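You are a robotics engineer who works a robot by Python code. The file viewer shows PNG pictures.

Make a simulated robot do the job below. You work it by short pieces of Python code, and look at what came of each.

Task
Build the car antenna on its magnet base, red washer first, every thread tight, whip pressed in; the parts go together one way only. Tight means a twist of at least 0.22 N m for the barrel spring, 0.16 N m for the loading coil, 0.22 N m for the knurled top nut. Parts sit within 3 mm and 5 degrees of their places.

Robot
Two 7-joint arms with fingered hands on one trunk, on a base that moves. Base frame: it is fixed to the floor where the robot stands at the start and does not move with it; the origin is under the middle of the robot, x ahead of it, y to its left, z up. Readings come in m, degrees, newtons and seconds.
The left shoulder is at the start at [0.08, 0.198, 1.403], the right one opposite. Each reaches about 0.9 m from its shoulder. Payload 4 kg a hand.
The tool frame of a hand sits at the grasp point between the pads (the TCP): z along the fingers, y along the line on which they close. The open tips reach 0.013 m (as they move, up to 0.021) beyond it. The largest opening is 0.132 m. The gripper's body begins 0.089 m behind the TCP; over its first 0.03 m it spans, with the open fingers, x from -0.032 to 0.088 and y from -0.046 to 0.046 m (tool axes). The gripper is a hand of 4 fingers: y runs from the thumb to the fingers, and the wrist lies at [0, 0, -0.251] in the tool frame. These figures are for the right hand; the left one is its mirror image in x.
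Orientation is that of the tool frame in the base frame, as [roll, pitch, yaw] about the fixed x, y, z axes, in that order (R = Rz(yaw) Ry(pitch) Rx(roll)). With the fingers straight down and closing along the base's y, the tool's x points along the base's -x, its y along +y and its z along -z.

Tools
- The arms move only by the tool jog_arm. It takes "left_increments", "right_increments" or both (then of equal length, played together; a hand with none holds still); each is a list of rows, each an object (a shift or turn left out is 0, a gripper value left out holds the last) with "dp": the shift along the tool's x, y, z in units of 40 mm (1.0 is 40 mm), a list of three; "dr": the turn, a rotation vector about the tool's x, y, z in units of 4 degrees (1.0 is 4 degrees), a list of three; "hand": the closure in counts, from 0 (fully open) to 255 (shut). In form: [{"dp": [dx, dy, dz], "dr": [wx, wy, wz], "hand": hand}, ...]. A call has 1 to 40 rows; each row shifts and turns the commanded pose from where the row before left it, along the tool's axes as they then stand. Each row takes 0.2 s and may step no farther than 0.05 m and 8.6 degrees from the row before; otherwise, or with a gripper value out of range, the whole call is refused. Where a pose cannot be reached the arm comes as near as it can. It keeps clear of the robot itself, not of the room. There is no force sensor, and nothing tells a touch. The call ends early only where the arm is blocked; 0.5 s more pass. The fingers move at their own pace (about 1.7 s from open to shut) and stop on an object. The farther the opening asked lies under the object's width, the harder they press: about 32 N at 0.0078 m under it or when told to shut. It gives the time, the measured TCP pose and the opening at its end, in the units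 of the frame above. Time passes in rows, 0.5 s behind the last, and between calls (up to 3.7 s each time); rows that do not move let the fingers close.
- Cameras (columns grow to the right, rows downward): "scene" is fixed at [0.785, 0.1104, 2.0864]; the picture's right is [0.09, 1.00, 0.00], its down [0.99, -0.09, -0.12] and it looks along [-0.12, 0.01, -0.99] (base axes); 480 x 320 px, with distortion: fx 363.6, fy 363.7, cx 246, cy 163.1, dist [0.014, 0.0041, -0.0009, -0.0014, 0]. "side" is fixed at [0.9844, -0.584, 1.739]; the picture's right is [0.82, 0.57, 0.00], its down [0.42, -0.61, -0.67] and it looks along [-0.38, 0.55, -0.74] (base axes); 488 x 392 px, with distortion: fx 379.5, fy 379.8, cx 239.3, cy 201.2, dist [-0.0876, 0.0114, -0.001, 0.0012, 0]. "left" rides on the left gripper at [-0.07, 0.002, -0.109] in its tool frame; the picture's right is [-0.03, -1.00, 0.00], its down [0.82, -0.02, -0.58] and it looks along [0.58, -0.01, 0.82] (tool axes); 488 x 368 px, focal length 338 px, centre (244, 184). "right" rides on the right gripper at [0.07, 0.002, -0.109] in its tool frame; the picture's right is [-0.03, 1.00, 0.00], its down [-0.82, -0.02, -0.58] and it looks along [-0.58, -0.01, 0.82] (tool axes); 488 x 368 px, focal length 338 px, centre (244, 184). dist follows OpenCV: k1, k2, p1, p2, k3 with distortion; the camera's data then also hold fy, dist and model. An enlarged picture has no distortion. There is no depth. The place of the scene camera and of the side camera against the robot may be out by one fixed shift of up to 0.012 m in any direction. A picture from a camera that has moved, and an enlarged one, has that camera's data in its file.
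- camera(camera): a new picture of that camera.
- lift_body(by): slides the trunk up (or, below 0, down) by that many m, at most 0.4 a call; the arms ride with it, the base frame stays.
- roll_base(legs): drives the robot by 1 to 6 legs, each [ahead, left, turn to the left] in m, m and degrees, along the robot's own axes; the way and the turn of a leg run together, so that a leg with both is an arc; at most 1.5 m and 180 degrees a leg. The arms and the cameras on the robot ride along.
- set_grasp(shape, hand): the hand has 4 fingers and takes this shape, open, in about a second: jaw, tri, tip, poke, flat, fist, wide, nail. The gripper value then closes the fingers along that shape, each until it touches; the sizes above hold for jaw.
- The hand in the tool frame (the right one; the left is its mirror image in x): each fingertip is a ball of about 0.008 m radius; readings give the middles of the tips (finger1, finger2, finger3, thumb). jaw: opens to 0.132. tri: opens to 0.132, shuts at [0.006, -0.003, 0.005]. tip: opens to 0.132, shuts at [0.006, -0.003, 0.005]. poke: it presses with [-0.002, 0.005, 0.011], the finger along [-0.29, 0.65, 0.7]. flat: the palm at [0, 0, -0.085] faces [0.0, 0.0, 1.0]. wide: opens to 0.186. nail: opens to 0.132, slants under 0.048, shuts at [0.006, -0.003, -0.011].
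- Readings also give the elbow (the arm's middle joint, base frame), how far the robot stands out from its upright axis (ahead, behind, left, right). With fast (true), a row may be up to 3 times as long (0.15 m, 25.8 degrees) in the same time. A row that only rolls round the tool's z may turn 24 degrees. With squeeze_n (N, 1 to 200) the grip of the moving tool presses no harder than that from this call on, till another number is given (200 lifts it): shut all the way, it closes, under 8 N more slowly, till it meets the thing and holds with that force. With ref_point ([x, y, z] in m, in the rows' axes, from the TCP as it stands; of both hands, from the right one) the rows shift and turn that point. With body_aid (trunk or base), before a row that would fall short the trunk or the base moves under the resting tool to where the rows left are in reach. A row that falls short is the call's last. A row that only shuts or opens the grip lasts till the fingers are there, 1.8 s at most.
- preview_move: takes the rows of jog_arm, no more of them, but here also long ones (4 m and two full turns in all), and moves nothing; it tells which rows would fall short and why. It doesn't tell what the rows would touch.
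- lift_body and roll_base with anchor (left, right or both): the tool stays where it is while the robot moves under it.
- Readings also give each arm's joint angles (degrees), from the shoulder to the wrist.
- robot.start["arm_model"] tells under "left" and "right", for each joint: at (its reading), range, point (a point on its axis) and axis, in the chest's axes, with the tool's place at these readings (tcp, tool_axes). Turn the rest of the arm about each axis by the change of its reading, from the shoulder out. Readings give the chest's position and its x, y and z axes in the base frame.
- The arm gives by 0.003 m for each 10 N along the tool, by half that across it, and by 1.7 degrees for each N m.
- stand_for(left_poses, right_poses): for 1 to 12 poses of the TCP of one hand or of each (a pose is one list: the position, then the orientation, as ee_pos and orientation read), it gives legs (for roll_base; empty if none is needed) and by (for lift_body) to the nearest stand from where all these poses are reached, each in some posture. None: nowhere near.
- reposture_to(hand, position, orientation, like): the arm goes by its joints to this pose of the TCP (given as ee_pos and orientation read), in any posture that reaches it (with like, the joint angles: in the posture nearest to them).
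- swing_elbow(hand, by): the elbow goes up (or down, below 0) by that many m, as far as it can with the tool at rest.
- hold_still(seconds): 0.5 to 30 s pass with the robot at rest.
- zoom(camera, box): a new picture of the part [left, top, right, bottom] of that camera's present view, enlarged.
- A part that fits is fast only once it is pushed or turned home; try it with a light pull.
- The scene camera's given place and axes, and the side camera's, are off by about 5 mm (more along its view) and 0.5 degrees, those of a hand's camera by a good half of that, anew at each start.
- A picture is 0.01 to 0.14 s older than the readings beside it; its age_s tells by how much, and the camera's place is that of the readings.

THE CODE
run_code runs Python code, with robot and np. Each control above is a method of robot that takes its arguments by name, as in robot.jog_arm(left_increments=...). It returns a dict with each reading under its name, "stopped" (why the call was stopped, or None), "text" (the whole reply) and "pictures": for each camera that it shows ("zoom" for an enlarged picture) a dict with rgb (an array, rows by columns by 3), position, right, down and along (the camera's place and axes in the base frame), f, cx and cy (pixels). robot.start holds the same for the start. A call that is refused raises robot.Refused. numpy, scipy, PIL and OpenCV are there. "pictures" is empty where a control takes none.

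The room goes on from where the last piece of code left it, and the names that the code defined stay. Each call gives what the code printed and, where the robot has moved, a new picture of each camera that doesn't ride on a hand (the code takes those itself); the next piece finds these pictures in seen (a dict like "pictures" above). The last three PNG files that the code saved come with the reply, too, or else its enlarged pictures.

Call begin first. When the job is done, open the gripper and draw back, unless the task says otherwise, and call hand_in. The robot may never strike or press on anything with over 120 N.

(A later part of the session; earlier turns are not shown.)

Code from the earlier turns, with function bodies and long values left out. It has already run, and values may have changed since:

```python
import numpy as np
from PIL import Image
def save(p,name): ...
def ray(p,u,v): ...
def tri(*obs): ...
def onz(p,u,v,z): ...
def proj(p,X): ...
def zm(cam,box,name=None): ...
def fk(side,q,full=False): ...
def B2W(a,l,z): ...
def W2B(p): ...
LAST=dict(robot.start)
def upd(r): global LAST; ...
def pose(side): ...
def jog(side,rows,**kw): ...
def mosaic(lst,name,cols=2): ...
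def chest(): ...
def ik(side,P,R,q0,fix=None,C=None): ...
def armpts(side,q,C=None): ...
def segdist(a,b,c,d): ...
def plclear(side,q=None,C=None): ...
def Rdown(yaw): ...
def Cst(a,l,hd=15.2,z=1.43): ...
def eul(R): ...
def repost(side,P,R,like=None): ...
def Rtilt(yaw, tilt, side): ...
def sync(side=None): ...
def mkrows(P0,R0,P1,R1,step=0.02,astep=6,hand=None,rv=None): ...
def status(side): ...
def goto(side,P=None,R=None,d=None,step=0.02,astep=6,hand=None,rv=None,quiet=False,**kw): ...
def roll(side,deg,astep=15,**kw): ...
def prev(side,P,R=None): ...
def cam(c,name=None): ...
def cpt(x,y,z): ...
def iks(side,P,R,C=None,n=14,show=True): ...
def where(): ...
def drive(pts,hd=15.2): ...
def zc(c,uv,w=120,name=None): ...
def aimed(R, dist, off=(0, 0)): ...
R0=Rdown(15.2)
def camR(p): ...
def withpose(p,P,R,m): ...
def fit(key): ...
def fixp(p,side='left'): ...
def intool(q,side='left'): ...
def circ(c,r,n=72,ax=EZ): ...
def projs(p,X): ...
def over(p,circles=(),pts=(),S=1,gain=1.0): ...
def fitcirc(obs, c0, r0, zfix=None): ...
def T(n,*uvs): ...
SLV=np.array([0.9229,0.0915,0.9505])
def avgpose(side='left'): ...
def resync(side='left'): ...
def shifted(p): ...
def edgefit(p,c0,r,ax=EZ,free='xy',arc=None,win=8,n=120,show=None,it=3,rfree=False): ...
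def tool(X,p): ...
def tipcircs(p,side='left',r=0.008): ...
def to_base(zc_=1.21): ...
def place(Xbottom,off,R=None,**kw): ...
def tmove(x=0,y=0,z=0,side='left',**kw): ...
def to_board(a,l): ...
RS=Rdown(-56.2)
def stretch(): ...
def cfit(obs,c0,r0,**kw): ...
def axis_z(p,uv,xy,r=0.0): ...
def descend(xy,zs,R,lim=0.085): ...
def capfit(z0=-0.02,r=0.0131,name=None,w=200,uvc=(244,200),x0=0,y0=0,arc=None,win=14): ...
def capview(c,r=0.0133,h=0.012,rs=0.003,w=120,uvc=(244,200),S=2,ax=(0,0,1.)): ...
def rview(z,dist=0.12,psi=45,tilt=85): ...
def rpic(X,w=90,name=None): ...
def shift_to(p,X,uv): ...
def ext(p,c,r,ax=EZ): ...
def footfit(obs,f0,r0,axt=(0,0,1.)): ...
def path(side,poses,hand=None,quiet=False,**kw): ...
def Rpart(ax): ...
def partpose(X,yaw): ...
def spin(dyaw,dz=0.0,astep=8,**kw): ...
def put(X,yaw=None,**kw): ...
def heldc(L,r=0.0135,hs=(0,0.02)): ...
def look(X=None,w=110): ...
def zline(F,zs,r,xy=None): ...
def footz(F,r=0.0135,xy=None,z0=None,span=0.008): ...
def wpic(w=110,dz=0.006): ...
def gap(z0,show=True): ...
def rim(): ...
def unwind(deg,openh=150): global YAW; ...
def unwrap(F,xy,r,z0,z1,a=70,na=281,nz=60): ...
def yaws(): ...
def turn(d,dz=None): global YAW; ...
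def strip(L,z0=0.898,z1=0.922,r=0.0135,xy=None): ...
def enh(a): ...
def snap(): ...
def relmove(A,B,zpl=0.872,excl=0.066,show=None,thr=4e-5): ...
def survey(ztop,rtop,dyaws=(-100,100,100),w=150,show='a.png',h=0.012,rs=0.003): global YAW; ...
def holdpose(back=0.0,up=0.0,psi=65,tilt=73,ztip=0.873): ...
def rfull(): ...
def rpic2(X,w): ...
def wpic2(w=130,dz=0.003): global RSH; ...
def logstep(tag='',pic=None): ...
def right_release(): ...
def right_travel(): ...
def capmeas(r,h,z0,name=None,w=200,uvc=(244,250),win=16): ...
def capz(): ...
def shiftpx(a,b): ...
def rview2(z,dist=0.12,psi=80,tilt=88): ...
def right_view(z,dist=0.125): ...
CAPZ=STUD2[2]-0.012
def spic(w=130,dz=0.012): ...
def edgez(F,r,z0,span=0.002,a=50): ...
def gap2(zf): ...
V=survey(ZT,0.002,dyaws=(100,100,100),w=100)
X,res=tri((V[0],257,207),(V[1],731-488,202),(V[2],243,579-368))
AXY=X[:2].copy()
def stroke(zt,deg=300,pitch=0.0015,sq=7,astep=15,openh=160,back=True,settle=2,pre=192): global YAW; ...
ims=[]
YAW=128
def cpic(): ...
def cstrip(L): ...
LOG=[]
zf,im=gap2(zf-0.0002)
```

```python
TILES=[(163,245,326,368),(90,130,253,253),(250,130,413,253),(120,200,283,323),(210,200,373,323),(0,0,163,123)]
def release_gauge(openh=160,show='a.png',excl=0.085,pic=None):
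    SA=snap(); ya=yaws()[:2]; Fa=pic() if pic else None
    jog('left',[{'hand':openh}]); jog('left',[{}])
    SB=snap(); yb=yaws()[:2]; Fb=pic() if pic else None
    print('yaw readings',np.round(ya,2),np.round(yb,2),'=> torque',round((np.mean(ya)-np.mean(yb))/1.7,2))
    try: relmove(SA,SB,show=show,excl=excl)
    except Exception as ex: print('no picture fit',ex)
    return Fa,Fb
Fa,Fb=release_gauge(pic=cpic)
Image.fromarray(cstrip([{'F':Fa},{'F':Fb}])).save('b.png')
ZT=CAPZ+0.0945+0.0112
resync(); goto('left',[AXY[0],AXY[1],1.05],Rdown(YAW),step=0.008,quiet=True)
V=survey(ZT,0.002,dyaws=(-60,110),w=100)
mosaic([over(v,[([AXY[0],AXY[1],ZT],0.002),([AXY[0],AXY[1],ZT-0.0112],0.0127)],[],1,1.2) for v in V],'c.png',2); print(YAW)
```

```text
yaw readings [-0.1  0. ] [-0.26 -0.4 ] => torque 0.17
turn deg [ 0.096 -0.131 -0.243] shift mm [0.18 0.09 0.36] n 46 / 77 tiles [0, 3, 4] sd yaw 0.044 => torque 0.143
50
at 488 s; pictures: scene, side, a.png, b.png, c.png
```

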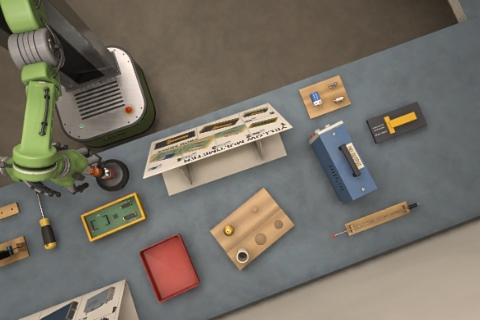

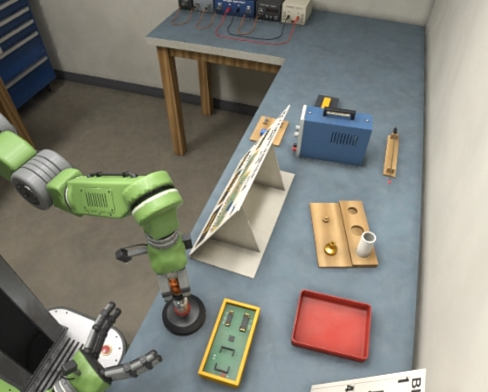

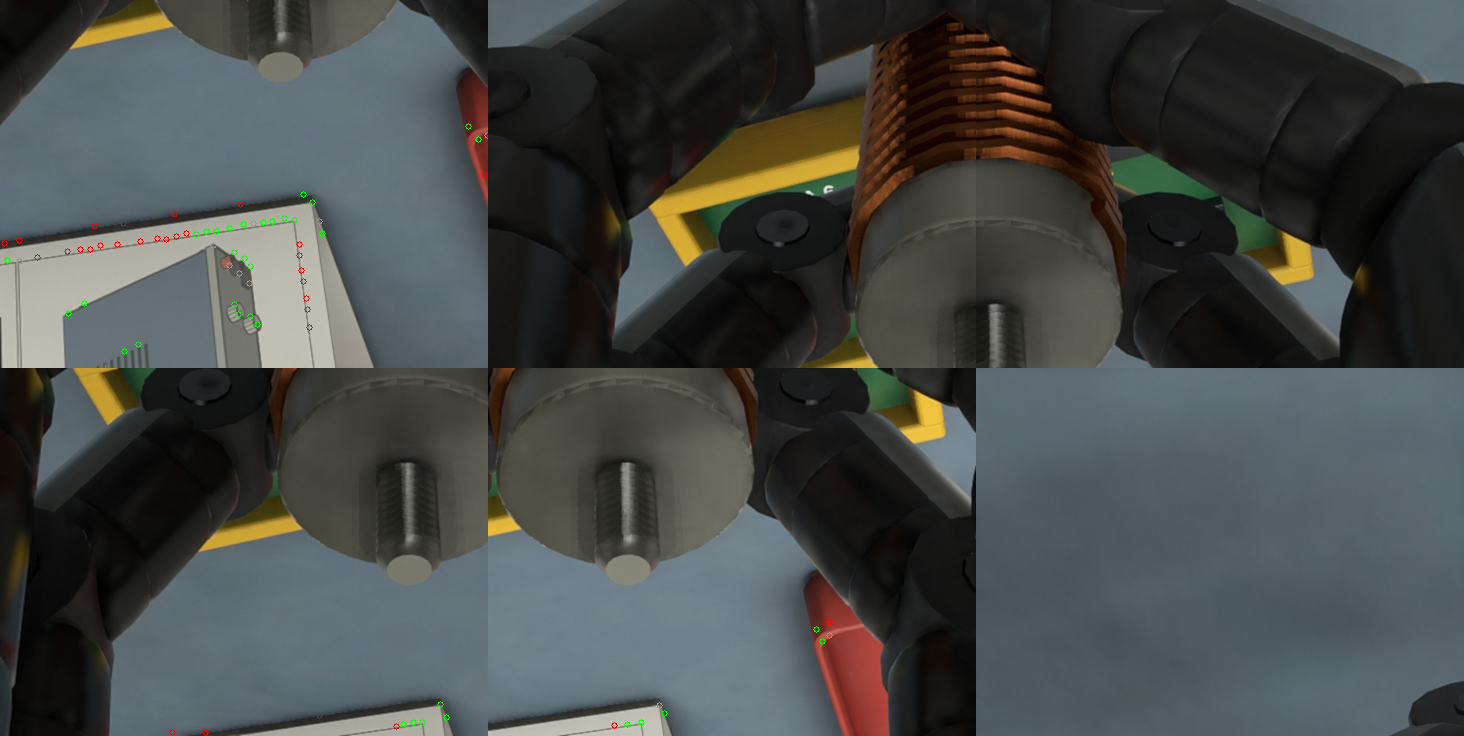

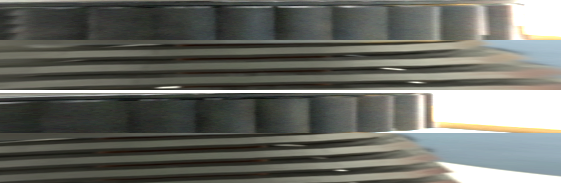

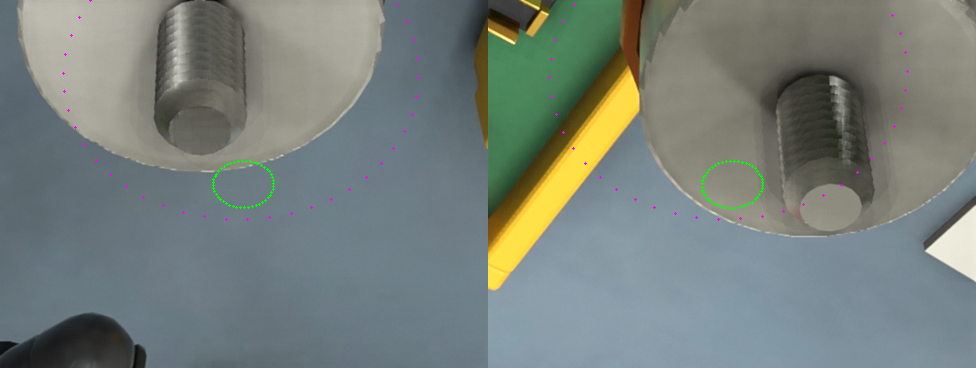

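```python
X,res=tri((V[0],199,130),(V[1],831-488,207)); print('coil stud top',X,res,W2B(X)); AXY=X[:2].copy(); STUD3=X.copy()
resync(); goto('left',[AXY[0],AXY[1],1.05],Rdown(YAW),step=0.008,quiet=True)
def right_hold(via=True):
    sync('right')
    ok=goto('right',*holdpose(0.10,0.035),step=0.012,astep=3,quiet=True)
    sync('right')
    ok=ok and goto('right',*holdpose(0.0,0.012),step=0.012)
    return ok
right_hold()
RSH=np.zeros(3); p=rfull()
cs=[([AXY[0],AXY[1],0.875],0.0525),([AXY[0],AXY[1],0.8995],0.019)]+tipcircs(p,'right')
Image.fromarray(over(p,cs,[],2,1.6)).save('a.png')
```

```text
coil stud top [ 0.6301 -0.3258  1.079 ] [0.0003 0.0003] [ 0.5227 -0.4796  1.079 ]
right t 493.6 P [ 0.6302 -0.329   0.9029] B [ 0.5219 -0.4827  0.9029] ori [179.9, -72.8, 65.0] err mm [ 1.2 -1.  -0.8] deg [-0.19  0.06 -0.1 ] w 0.132 q [-25.3, -3.6, 28.9, 42.1, 105.7, -28.0, -10.3] plc 0.391 chest z 1.4336
at 494 s; pictures: scene, side, a.png
```

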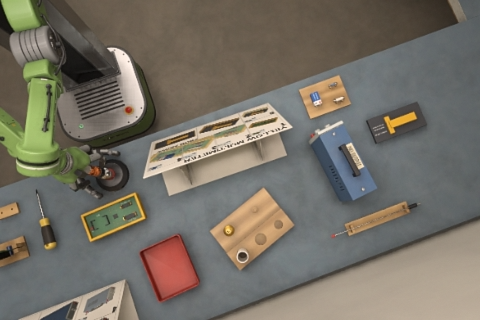

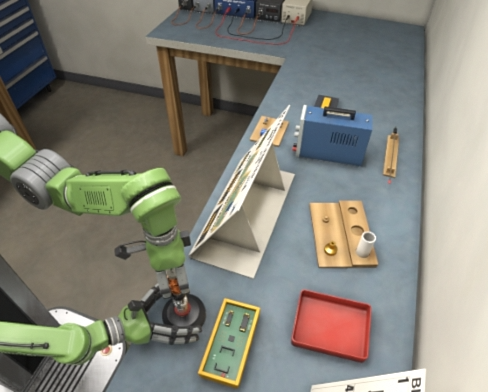

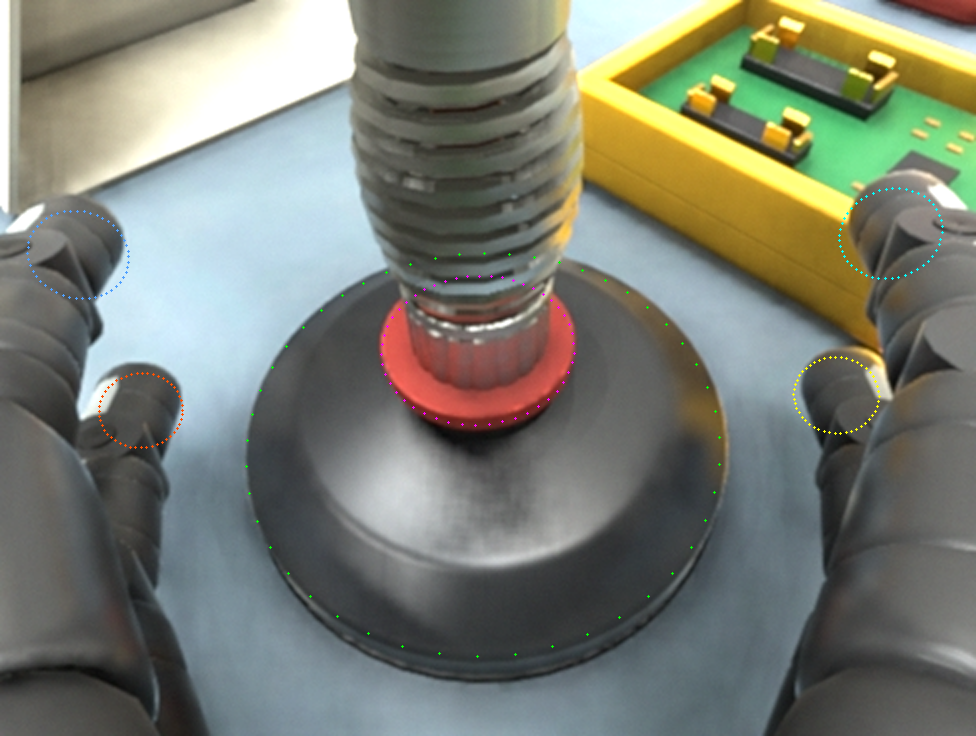

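```python
def right_pinch():
    goto('right',d=[0,0,-0.0108],step=0.004,quiet=True)
    jog('right',[{'hand':45}],squeeze_n=25); jog('right',[{'hand':76}]+[{}]*2); r=jog('right',[{'hand':92}]+[{}]*3,squeeze_n=28); print('base pinch',r['right_width'],r['right_fingertips'])
right_pinch()
WTOP=np.array([AXY[0],AXY[1],0.8995])
resync(); YAW=85; goto('left',[AXY[0],AXY[1],1.05],Rdown(YAW),astep=12,quiet=True)
resync(); goto('left',[AXY[0],AXY[1],1.02],Rdown(YAW),step=0.008)
c,i0=capmeas(0.0127,0.0112,avgpose()[0][2]-1.0678,uvc=(244,270),w=220,win=20)
mosaic([i0,cam('left')['rgb'],cam('right')['rgb'],zm('side',[120,240,230,360])['rgb']],'a.png',2)
```

```text
base pinch 0.0902 [[0.0183, 0.0498, 0.005], [-0.0184, 0.0556, 0.0054], [-0.0179, -0.0559, 0.0052], [0.0177, -0.0502, 0.0065]]
left t 503.6 P [ 0.6306 -0.3247  1.0195] B [ 0.5234 -0.4787  1.0195] ori [180.0, -0.1, 84.9] err mm [ 0.5  1.1 -0.5] deg [ 0.1  -0.01 -0.1 ] w 0.0487 q [-6.3, 12.7, 37.6, 61.8, 121.0, 146.6, 107.5] plc 0.197 chest z 1.4329
cap [ -0.1    0.1  -48.16] 12.46 0.51 80
at 504 s; pictures: scene, side, a.png
```

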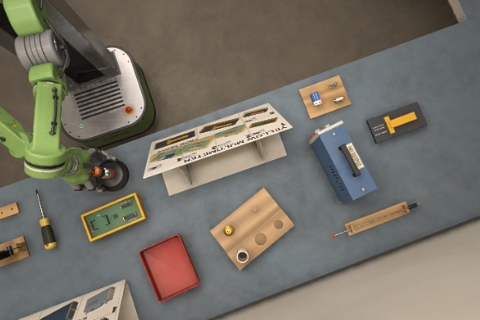

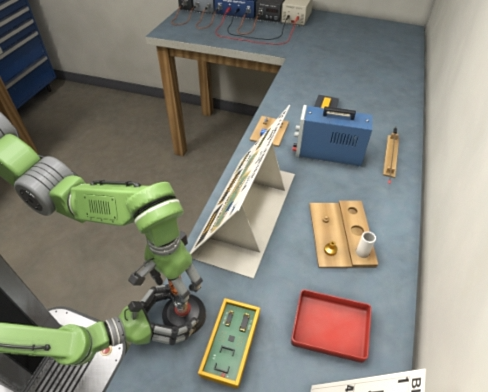

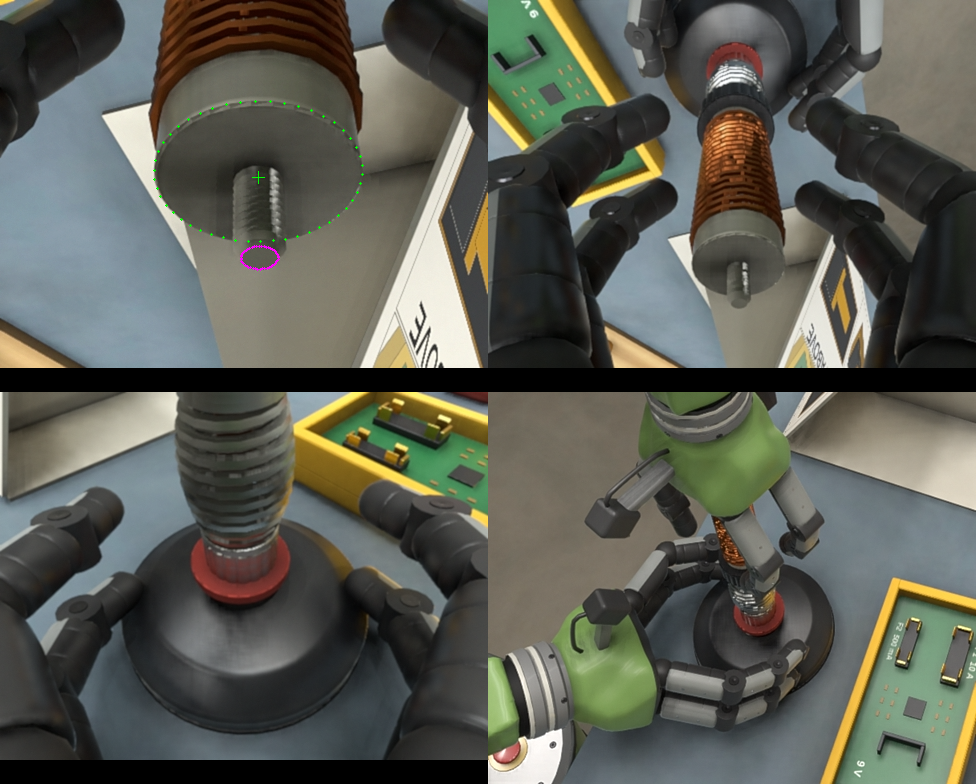

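```python
goto('right',d=[0,0,-0.0015],quiet=True); print(LAST['right_fingertips'])
LOG=[]; turn(3,0); logstep('free')
jog('left',[{'hand':192}]); jog('left',[{'hand':255}]+[{}]*2,squeeze_n=7); jog('left',[{'hand':255}]+[{}]*2,squeeze_n=25); logstep()
for k in range(6):
    turn(8,0); logstep()
Image.fromarray(strip(LOG,xy=AXY)).save('a.png')
mosaic([l['p']['rgb'][60:330,130:370] for l in LOG],'b.png',4)
```

```text
[[0.0183, 0.0498, 0.005], [-0.0182, 0.0497, 0.0048], [-0.0178, -0.0507, 0.0051], [0.0187, -0.0505, 0.0057]]
free 82 lag [0.04 0.1 ] w 0.0487 tips x [-18.4  18.7  17.7 -17.4] y [ 32.4  32.4 -33.6 -33.4] Rtips z [4.8 5.1]
 82 lag [-0.03  0.1 ] w 0.0001 tips x [-17.7  17.8  18.3 -18.6] y [ 7.4  5.  -5.5 -4. ] Rtips z [4.8 5.9]
 74 lag [0.17 0.3 ] w 0.0001 tips x [-18.3  18.1  18.3 -20.3] y [ 8.2  3.5 -5.5 -2.3] Rtips z [4.8 5.9]
 66 lag [0.35 0.3 ] w 0.0001 tips x [-18.3  18.1  18.3 -20.3] y [ 8.2  3.5 -5.8 -2.3] Rtips z [4.6 5.9]
 58 lag [0.2 0.2] w 0.0001 tips x [-18.3  18.   18.3 -20.2] y [ 8.2  3.3 -5.8 -0.5] Rtips z [5.  5.9]
 50 lag [0.32 0.4 ] w 0.0001 tips x [-18.3  18.   17.5 -20.2] y [ 8.2  3.3 -7.5 -0.5] Rtips z [5.  4.9]
 42 lag [0.69 0.5 ] w 0.0001 tips x [-17.8  17.6  17.5 -19.9] y [ 9.   2.3 -7.5 -1.3] Rtips z [5.  4.6]
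 34 lag [0.23 0.4 ] w 0.0001 tips x [-17.8  17.6  17.5 -19.9] y [ 9.   2.3 -7.5 -1.3] Rtips z [5.  4.6]
at 514 s; pictures: scene, side, a.png, b.png
```

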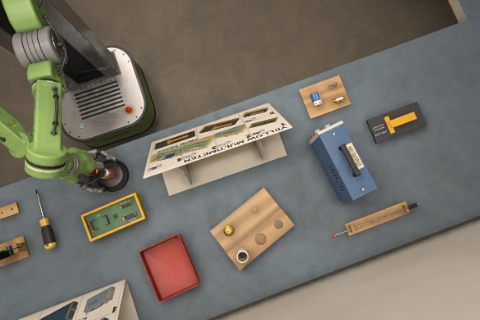

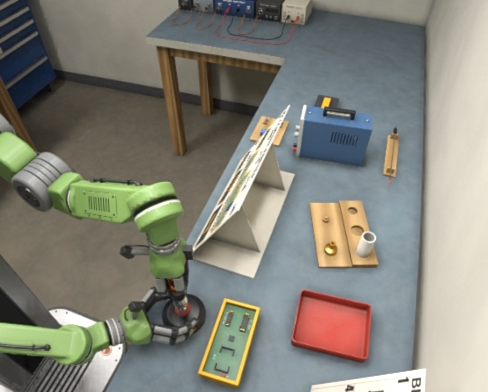

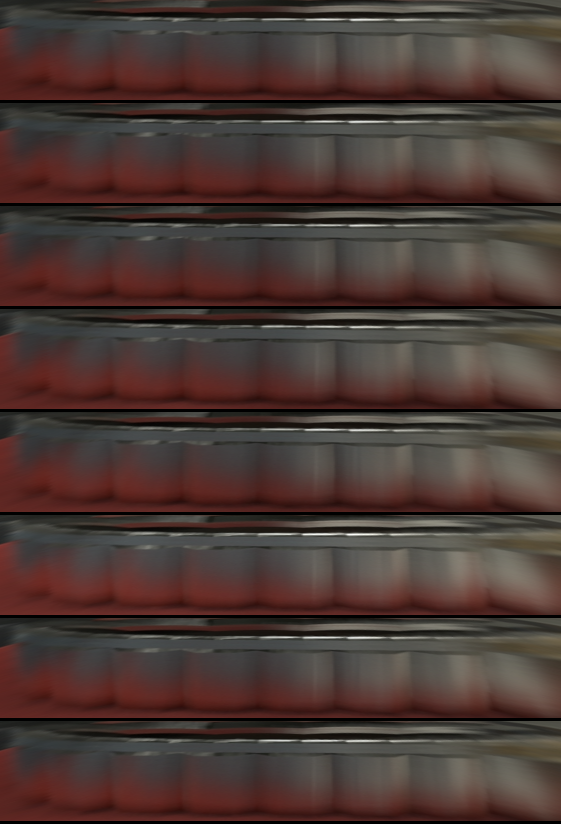

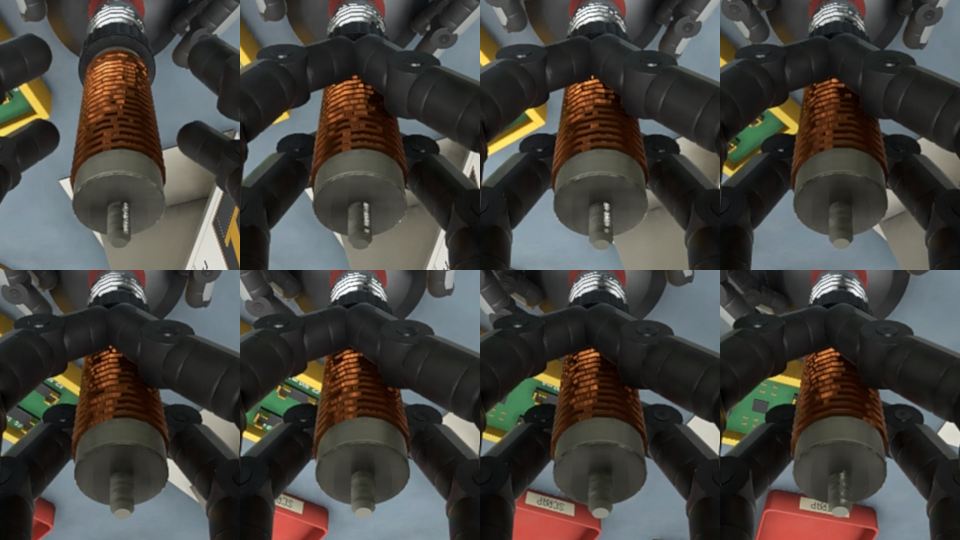

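```python
TILES=[(163,245,326,368),(90,130,253,253),(250,130,413,253),(120,200,283,323),(210,200,373,323),(40,60,203,183)]
Fa,Fb=release_gauge(pic=lambda:zc('left',(244,200),240),excl=0.1)
mosaic([Fa['rgb'],Fb['rgb'],cam('right')['rgb']],'b.png',3); print(LAST['right_fingertips']); status('right')
```

```text
yaw readings [34.23 34.4 ] [33.85 33.8 ] => torque 0.29
turn deg [-0.182  0.007 -0.683] shift mm [-1.47 -0.23  1.1 ] n 13 / 34 tiles [0, 3, 4] sd yaw 0.041 => torque 0.402
[[0.0183, 0.0498, 0.005], [-0.0182, 0.0505, 0.0047], [-0.0174, -0.0489, 0.0047], [0.0187, -0.0505, 0.0057]]
right t 515.5 P [ 0.629  -0.3273  0.9003] B [ 0.5212 -0.4808  0.9003] ori [-179.8, -73.4, 64.7] err mm [-0.   0.7  8.9] deg [ 0.39 -0.12 -0.11] w 0.0848 q [-25.3, -1.0, 25.3, 42.1, 109.2, -28.4, -13.4] plc 0.392 chest z 1.4339
at 515 s; pictures: scene, side, a.png, b.png
```

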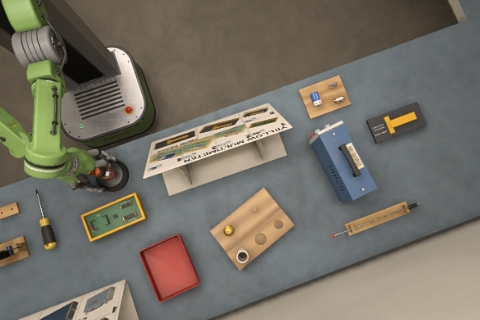

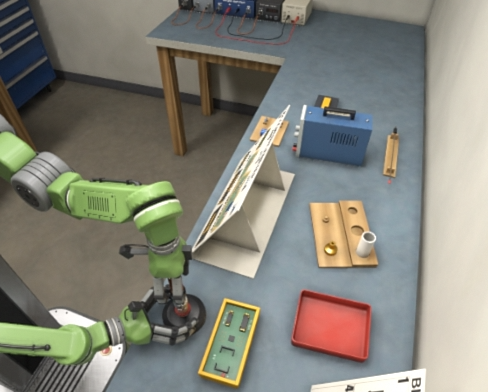

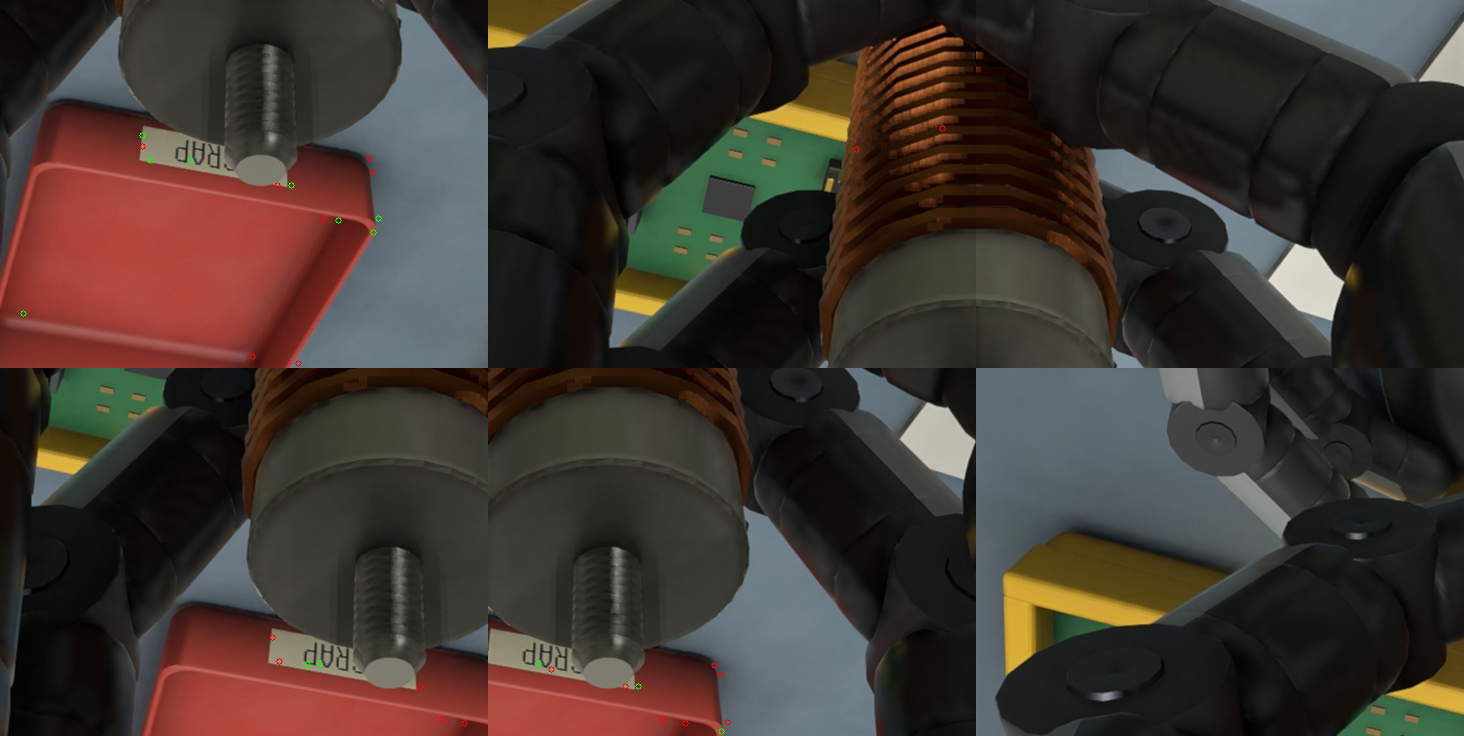

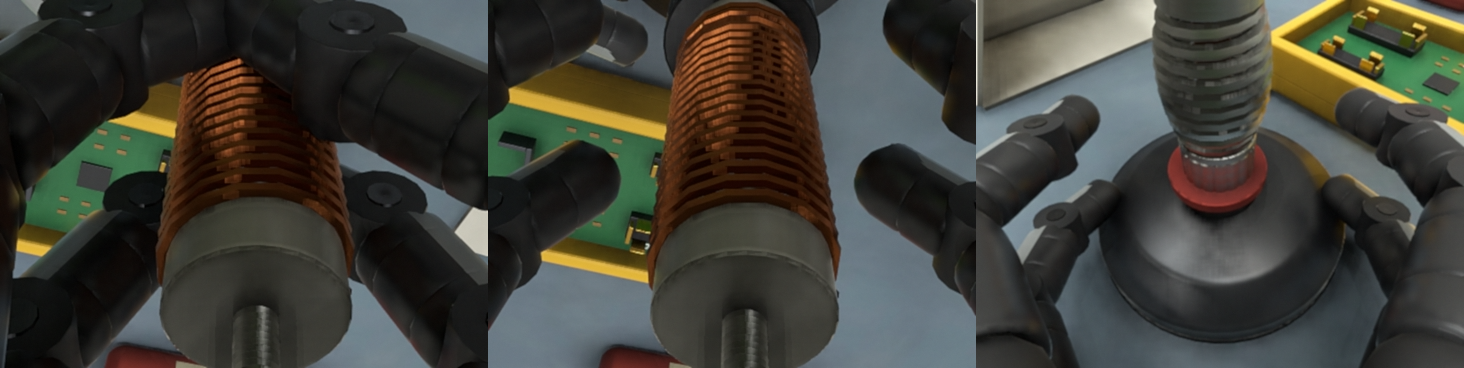

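```python
def right_release():
    goto('right',d=[0,0,0.004],step=0.002,quiet=True); jog('right',[{'hand':0}]); sync('right')
    ok=goto('right',d=[0,0,0.012],step=0.006,quiet=True)
    ok=ok and goto('right',*holdpose(0.10,0.035),step=0.015,quiet=True)
    ok=ok and goto('right',B2W(0.50,-0.70,1.05),Rtilt(70,78,'right'),step=0.02)
    return ok
resync(); goto('left',[AXY[0],AXY[1],1.10],Rdown(YAW),step=0.015,quiet=True)
if right_release():
    V=survey(1.079,0.002,dyaws=(60,-110),w=100)
    mosaic([over(v,[([AXY[0],AXY[1],1.079],0.002),([AXY[0],AXY[1],1.0678],0.0127)],[],1,1.2) for v in V],'a.png',2)
    goto('left',[AXY[0],AXY[1],1.15],R0,step=0.02); YAW=15.2
    right_travel()
```

```text
right t 524.9 P [ 0.6672 -0.5456  1.0505] B [ 0.5008 -0.7014  1.0505] ori [-179.3, -77.8, 68.9] err mm [ 1.2 -1.2  0.5] deg [-0.14  0.21 -0.42] w 0.1312 q [14.0, -29.4, 56.8, 60.0, 101.4, -81.8, 25.4] plc 0.563 chest z 1.4325
left t 529.3 P [ 0.6313 -0.3253  1.1498] B [ 0.5239 -0.4794  1.1498] ori [-179.8, -0.1, 15.5] err mm [ 1.2  0.5 -0.2] deg [ 0.22 -0.04  0.3 ] w 0.049 q [-6.3, 8.6, 86.4, 18.1, 119.2, 148.4, 36.5] plc 0.277 chest z 1.4312
[  2. -12.  46. 105.  15. -79. 118.] 6.980764633150878e-12
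right t 532.1 P [ 0.7985 -0.6904  1.2744] B [ 0.5896 -0.8756  1.2744] ori [-179.9, -71.8, 5.0] err mm [0. 0. 0.] deg [0. 0. 0.] w 0.1312 q [2.6, -29.9, 76.9, 85.1, 12.0, -71.0, 115.6] plc 0.595 chest z 1.409
at 533 s; pictures: scene, side, a.png
```

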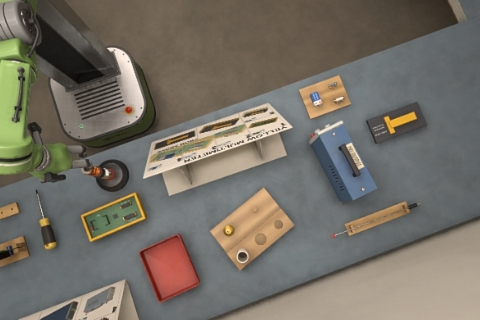

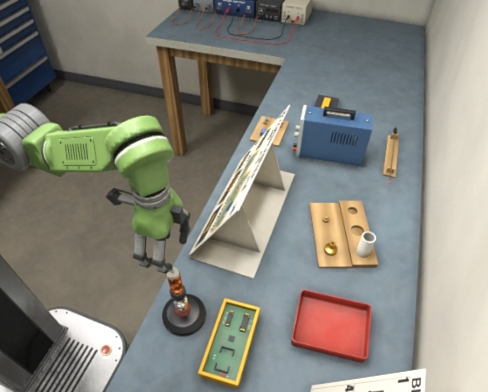

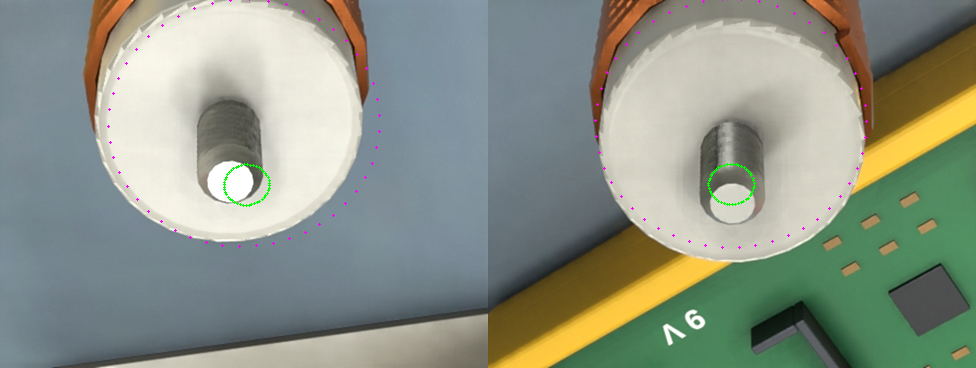

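```python
X,res=tri((V[0],230,182),(V[1],732-488,203)); print('coil stud top',X,res,W2B(X)); AXY=X[:2].copy(); STUD3=X.copy()
if to_board(0.27,-0.43):
    ok=goto('left',[SLV[0],SLV[1],1.2],RS,step=0.03)
    ok=ok and goto('left',[SLV[0],SLV[1],0.995],RS,step=0.03)
    pA=fixp(zc('left',proj(fixp(cam('left')),SLV-[0,0,0.015]),160))
    roll('left',-100); pB=fixp(zc('left',proj(fixp(cam('left')),SLV-[0,0,0.015]),160)); roll('left',100)
    o=cfit([(pA,(-20,200)),(pB,(-20,200))],SLV,0.0178,win=16); print(o)
    cs=[(o[0],0.0178),(o[0],0.0152),(o[0]-[0,0,0.072],0.0178)]
    mosaic([over(pA,cs,[],2,1.0),over(pB,cs,[],2,1.0)],'a.png')
```

```text
coil stud top [ 0.6316 -0.3261  1.0795] [0. 0.] [ 0.524  -0.4803  1.0795]
at [ 0.272 -0.431 14.869] [0.3705, -0.3462, 14.9] t 538.8
left t 541.8 P [0.9218 0.0911 1.2026] B [ 0.9134 -0.1538  1.2026] ori [-179.9, 0.0, -56.2] err mm [-1.1 -0.4  2.6] deg [ 0.06 -0.08  0.  ] w 0.049 q [8.5, 43.8, 58.7, 10.2, 120.1, 147.7, -49.4] plc 0.225 chest z 1.4208
left t 543.7 P [0.9217 0.0923 0.9961] B [ 0.9137 -0.1526  0.9961] ori [-180.0, 0.1, -56.2] err mm [-1.2  0.8  1.1] deg [0.08 0.06 0.  ] w 0.049 q [8.4, 33.3, 34.3, 28.5, 140.0, 118.3, -29.2] plc 0.124 chest z 1.4231
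left t 545.7 P [0.922  0.0917 0.9963] B [ 0.9138 -0.1532  0.9963] ori [-179.9, -0.1, 44.0] err mm [-0.9  0.2  1.3] deg [ 0.14 -0.    0.2 ] w 0.049 q [8.5, 36.5, 22.0, 41.5, 136.7, 124.1, 67.4] plc 0.106 chest z 1.4231
left t 547.5 P [0.9219 0.0914 0.996 ] B [ 0.9136 -0.1535  0.996 ] ori [180.0, 0.1, -56.3] err mm [-1.  -0.1  1. ] deg [ 0.08  0.06 -0.1 ] w 0.049 q [8.4, 34.1, 31.4, 31.0, 139.7, 118.8, -29.8] plc 0.124 chest z 1.4266
(array([0.9243, 0.0897, 0.9483]), [np.float64(0.01799), np.float64(0.01802)], array([0.0003, 0.0003]))
at 547 s; pictures: scene, side, a.png
```

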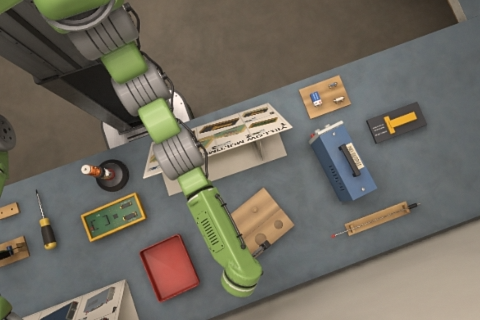

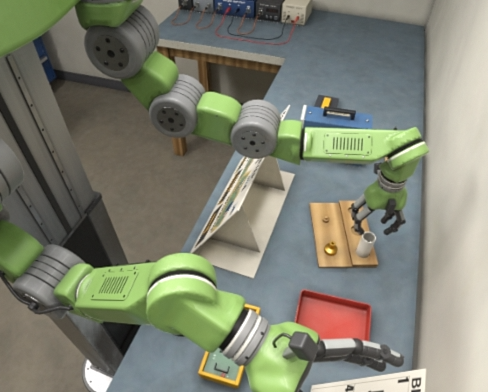

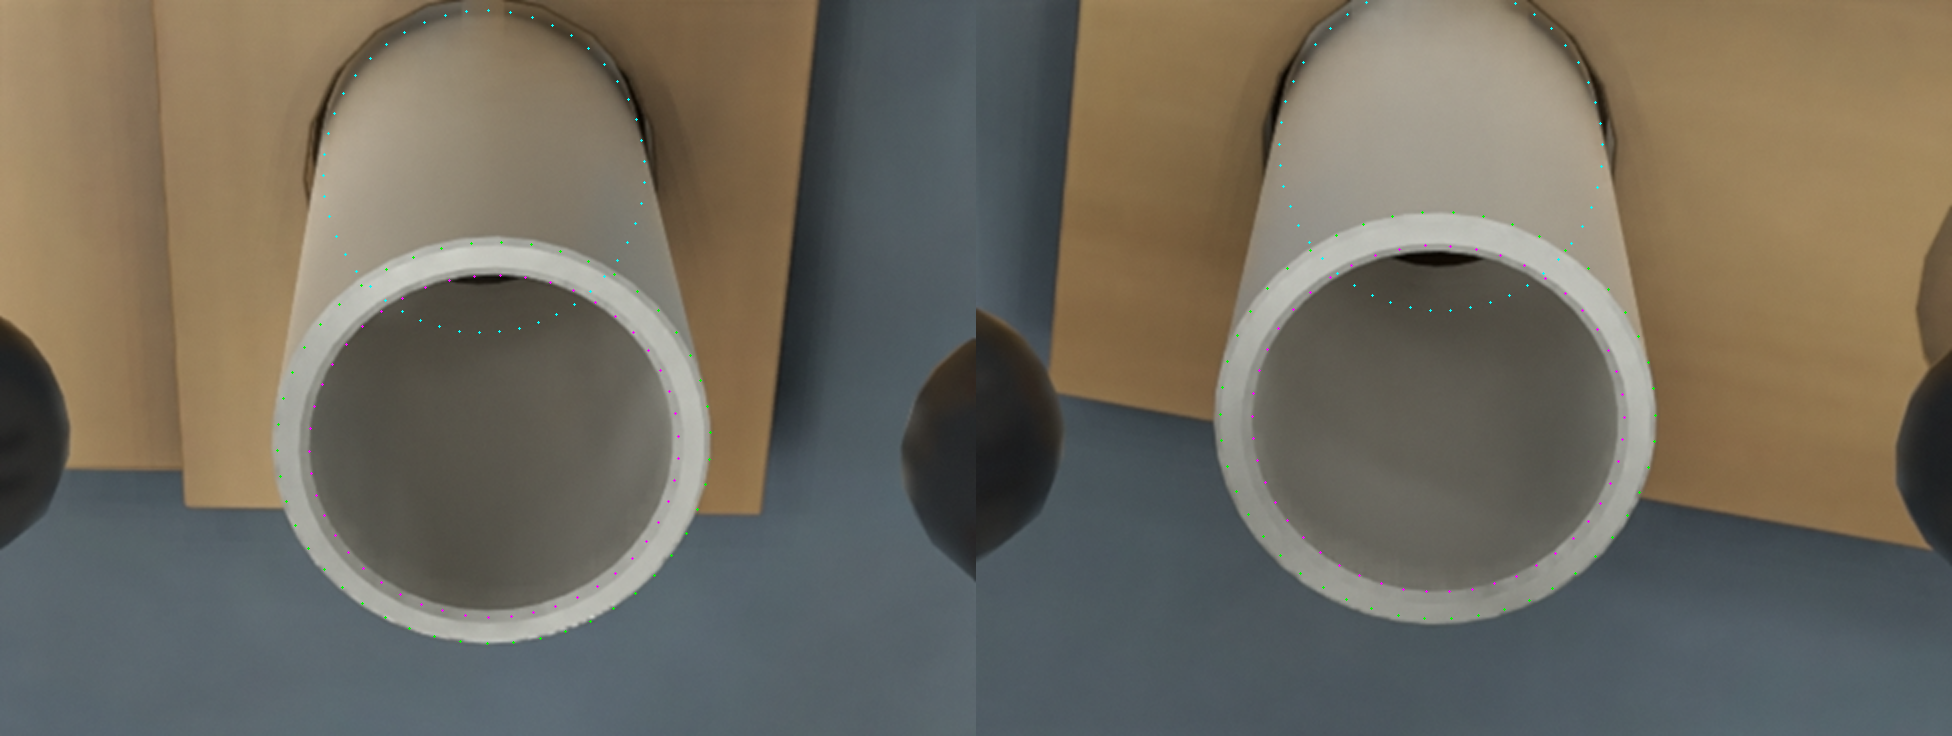

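```python
SLV=o[0].copy(); SLV[2]=0.949
resync(); jog('left',[{'hand':150}]); stretch(); descend(SLV,[0.965,0.932],RS)
dn=LAST['chest position'][2]-1.415
if dn>0.003: upd(robot.lift_body(by=float(-dn),anchor='both'))
def ringmeas(r,z0,uvc=(244,200),w=240,win=18,arc=(-20,200)):
    p=intool(zc('left',uvc,w)); c,r_,e,n=edgefit(p,[0,0,z0],r,arc=arc,win=win,rfree=True)
    c2=p['position']+(c-p['position'])*r/r_
    print('at z0',np.round(c*1000,2),round(r_*1000,2),'by size',np.round(c2*1000,2),round(e,2),n)
    return c,c2,over(p,[(c,r_)],[c],1,1.1)
c,c2,i0=ringmeas(0.018,avgpose()[0][2]-SLV[2]); status('left')
mosaic([i0,cam('left')['rgb']],'a.png')
```

```text
left t 549.4 P [0.9222 0.0914 0.9963] B [ 0.9139 -0.1536  0.9963] ori [180.0, 0.1, -56.2] err mm [0.2 0.6 0.7] deg [-0.03 -0.08  0.13] w 0.0533 q [8.4, 33.6, 43.1, 12.4, 145.3, 108.1, -23.9] plc 0.156 chest z 1.4338
left t 551.4 P [0.9245 0.0905 0.932 ] B [ 0.9159 -0.1551  0.932 ] ori [-179.7, -0.1, -56.0] err mm [0.2 0.8 0. ] deg [ 0.08 -0.3   0.2 ] w 0.0533 q [8.3, 37.7, 29.9, 15.4, 149.6, 99.2, -19.7] plc 0.123 chest z 1.4221
at z0 [  0.18   1.18 -17.21] 17.61 by size [  1.74   1.13 -15.18] 0.3 78
left t 552.2 P [0.9243 0.0903 0.932 ] B [ 0.9156 -0.1552  0.932 ] ori [-179.7, -0.1, -56.1] err mm [0.  0.6 0. ] deg [ 0.08 -0.3   0.1 ] w 0.0533 q [8.3, 37.0, 31.0, 15.8, 149.2, 100.2, -20.2] plc 0.119 chest z 1.4173
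at 552 s; pictures: scene, side, a.png
```

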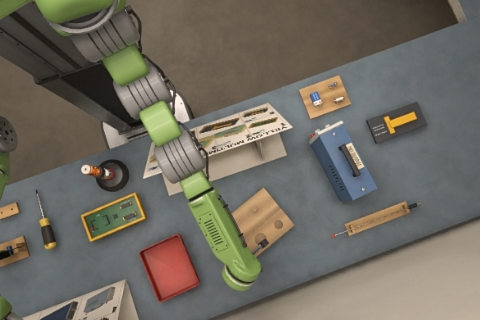

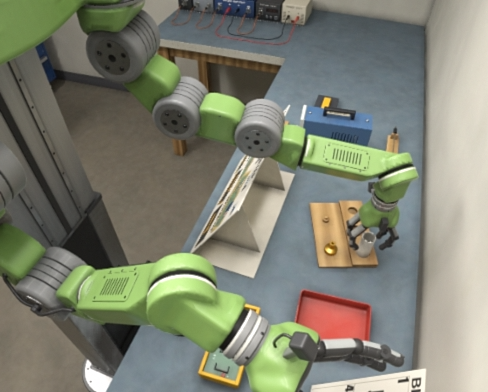

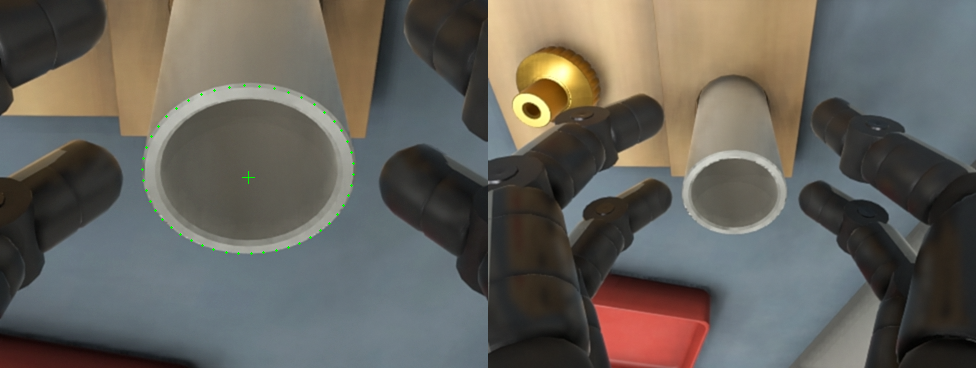

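```python
tmove(0.2,0.7,0,quiet=True)
jog('left',[{'hand':178}]); r=jog('left',[{'hand':255}]+[{}]*3,squeeze_n=6); print(r['left_width'],r['left_fingertips'])
c,c2,i0=ringmeas(0.018,-0.017)
upd(robot.lift_body(by=0.016)); resync(); sync('right'); print(LAST['left_fingertips'])
c,c2,i1=ringmeas(0.018,-0.017)
goto('left',d=[0,0,0.04],step=0.012)
c,c2,i2=ringmeas(0.018,-0.017)
mosaic([i0,i1,i2,cam('left')['rgb'],zm('side',[335,195,405,265])['rgb']],'a.png',3)
```

```text
0.0154 [[-0.0179, 0.014, 0.0052], [0.0183, 0.0162, 0.0042], [0.018, -0.0144, 0.005], [-0.0187, -0.0128, 0.0041]]
at z0 [  1.33   1.02 -17.  ] 18.08 by size [  1.03   1.03 -17.39] 0.23 78
[[-0.0179, 0.014, 0.0052], [0.0183, 0.0162, 0.0042], [0.018, -0.0144, 0.005], [-0.0191, -0.0133, 0.0049]]
at z0 [  2.07  -0.6  -17.  ] 16.48 by size [ 8.72 -0.96 -8.55] 0.89 78
left t 557.4 P [0.9238 0.0906 0.9883] B [ 0.9152 -0.1548  0.9883] ori [-179.7, -0.2, -56.1] err mm [-0.4  1.4  1. ] deg [-0.14 -0.04 -0.05] w 0.0145 q [8.3, 33.3, 39.8, 17.2, 145.0, 109.1, -24.3] plc 0.142 chest z 1.4291
at z0 [  1.24   0.9  -17.  ] 18.06 by size [  0.99   0.91 -17.32] 0.22 78
at 557 s; pictures: scene, side, a.png
```

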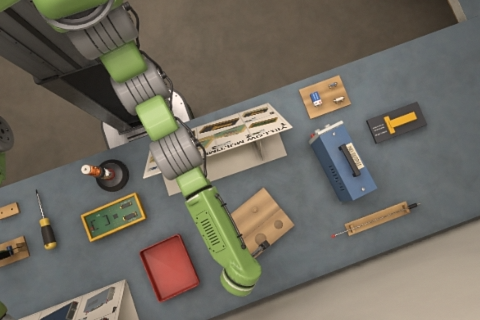

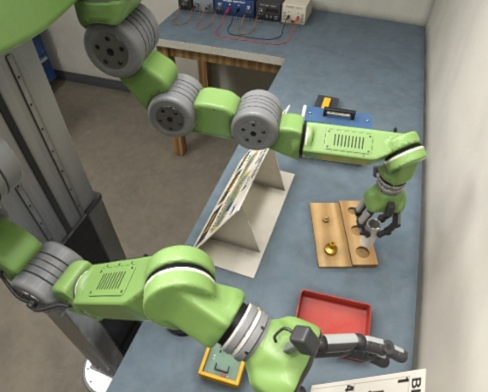

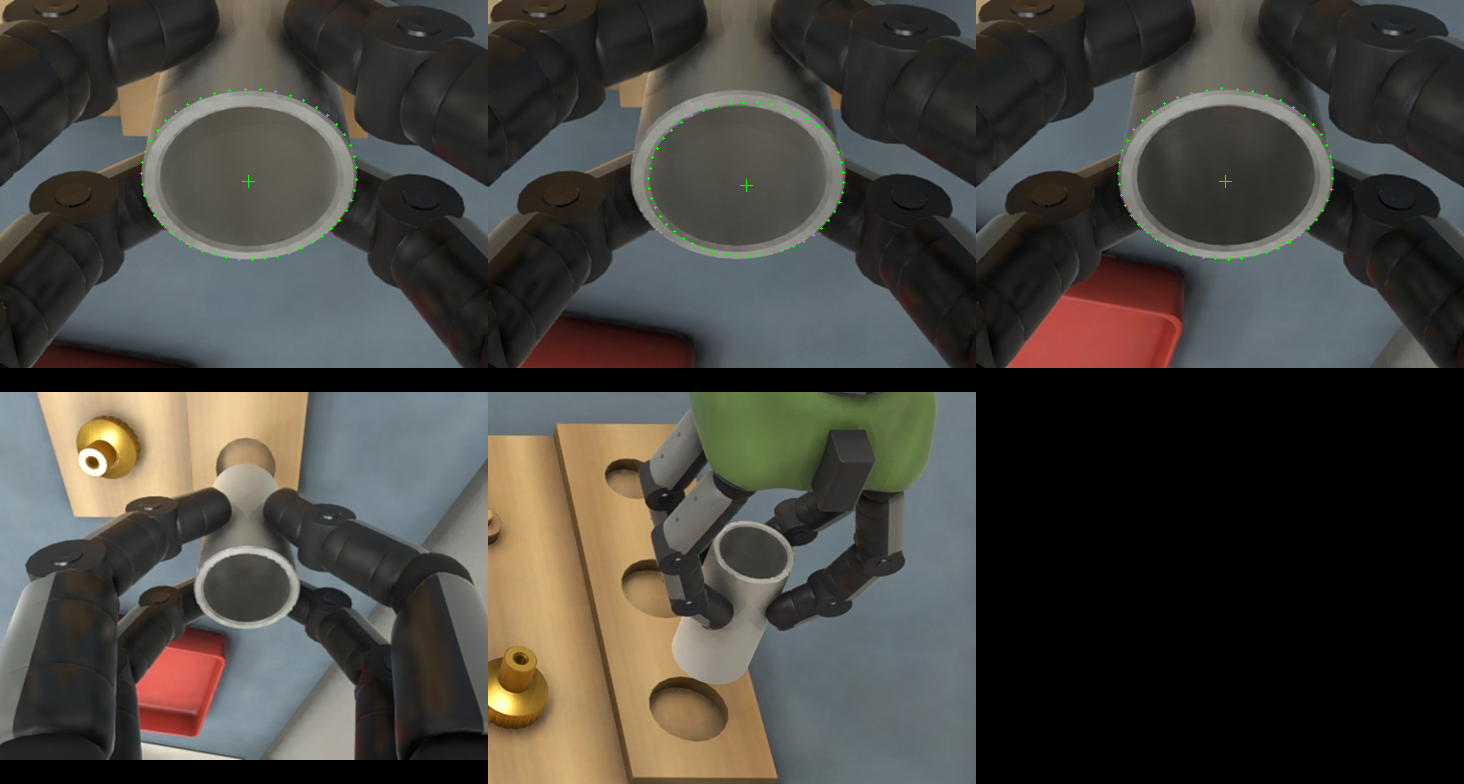

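```python
def right_view2(z,dist=0.125,tilt=97):
    sync('right')
    Pm,Rm=B2W(0.53,-0.76,1.15),Rtilt(70,80,'right')
    q,e=ik('right',Pm,Rm,[20,-20,50,70,105,-90,32],[(1,-15,0.01)])
    repost('right',Pm,Rm,q); sync('right')
    up=1.433-LAST['chest position'][2]
    if up>0.006: upd(robot.lift_body(by=float(up),anchor='both')); sync('right')
    ok=goto('right',*rview2(z+0.01,dist+0.04,80,90),step=0.02,astep=5,quiet=True)
    ok=ok and goto('right',*rview2(z,dist,80,tilt),step=0.015,astep=4)
    resync(); return ok
if to_base(1.23):
    right_view2(1.07)
    YAW=35; goto('left',[AXY[0],AXY[1],1.195],Rdown(YAW)); resync(); goto('left',[AXY[0],AXY[1],1.158],Rdown(YAW),step=0.012)
    RSH=np.zeros(3)
    F1=rpic(STUD3+[0,0,0.015],170); L1=avgpose()
    roll('left',-90); YAW+=90
    F2=rpic(STUD3+[0,0,0.015],170); L2=avgpose()
    cs=[(STUD3,0.002),(STUD3-[0,0,0.0112],0.0127)]
    mosaic([over(F1,cs,[],2,1.1),over(F2,cs,[],2,1.1)],'a.png')
    c,c2,i2=ringmeas(0.018,-0.017); Image.fromarray(i2).save('b.png')
```

```text
left t 563.5 P [ 0.9337 -0.0612  1.2309] B [ 0.885  -0.3039  1.2309] ori [179.9, 0.1, 14.9] err mm [-1.1  1.3  0.9] deg [-0.12  0.07 -0.3 ] w 0.0138 q [-6.9, 35.8, 67.6, 15.0, 104.7, 165.2, 21.6] plc 0.229 chest z 1.4315
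at [-0.042 -0.621 14.863] [0.1192, -0.6085, 14.7] t 567.5
right t 574.7 P [ 0.6095 -0.4492  1.0694] B [ 0.4704 -0.5933  1.0694] ori [0.8, -83.4, -100.6] err mm [-0.4  0.  -0.6] deg [-0.41 -0.02  0.19] w 0.1312 q [0.0, -23.3, 46.5, 56.5, 124.5, -79.6, 8.2] plc 0.49 chest z 1.4255
left t 576.9 P [ 0.6298 -0.3267  1.1947] B [ 0.5221 -0.4804  1.1947] ori [-179.9, -0.1, 35.1] err mm [-1.8 -0.6 -0.3] deg [ 0.14 -0.02  0.1 ] w 0.0139 q [-6.6, 14.7, 87.4, 16.3, 104.6, 165.1, 41.5] plc 0.314 chest z 1.4261
left t 578.2 P [ 0.6331 -0.3248  1.1567] B [ 0.5258 -0.4794  1.1567] ori [-179.9, -0.1, 35.1] err mm [ 1.5  1.3 -1.3] deg [ 0.14 -0.02  0.1 ] w 0.014 q [-6.4, 11.2, 81.9, 22.9, 112.5, 156.5, 49.2] plc 0.282 chest z 1.4282
left t 579.9 P [ 0.6332 -0.3259  1.157 ] B [ 0.5256 -0.4805  1.157 ] ori [179.8, 0.2, 125.0] err mm [ 1.6  0.2 -1. ] deg [-0.05 -0.28  0.  ] w 0.0141 q [-6.5, 10.0, 81.2, 25.0, 113.2, 155.9, 139.8] plc 0.284 chest z 1.4335
at z0 [  1.18   0.4  -17.  ] 17.95 by size [  1.38   0.39 -16.75] 0.17 78
at 580 s; pictures: scene, side, a.png, b.png
```

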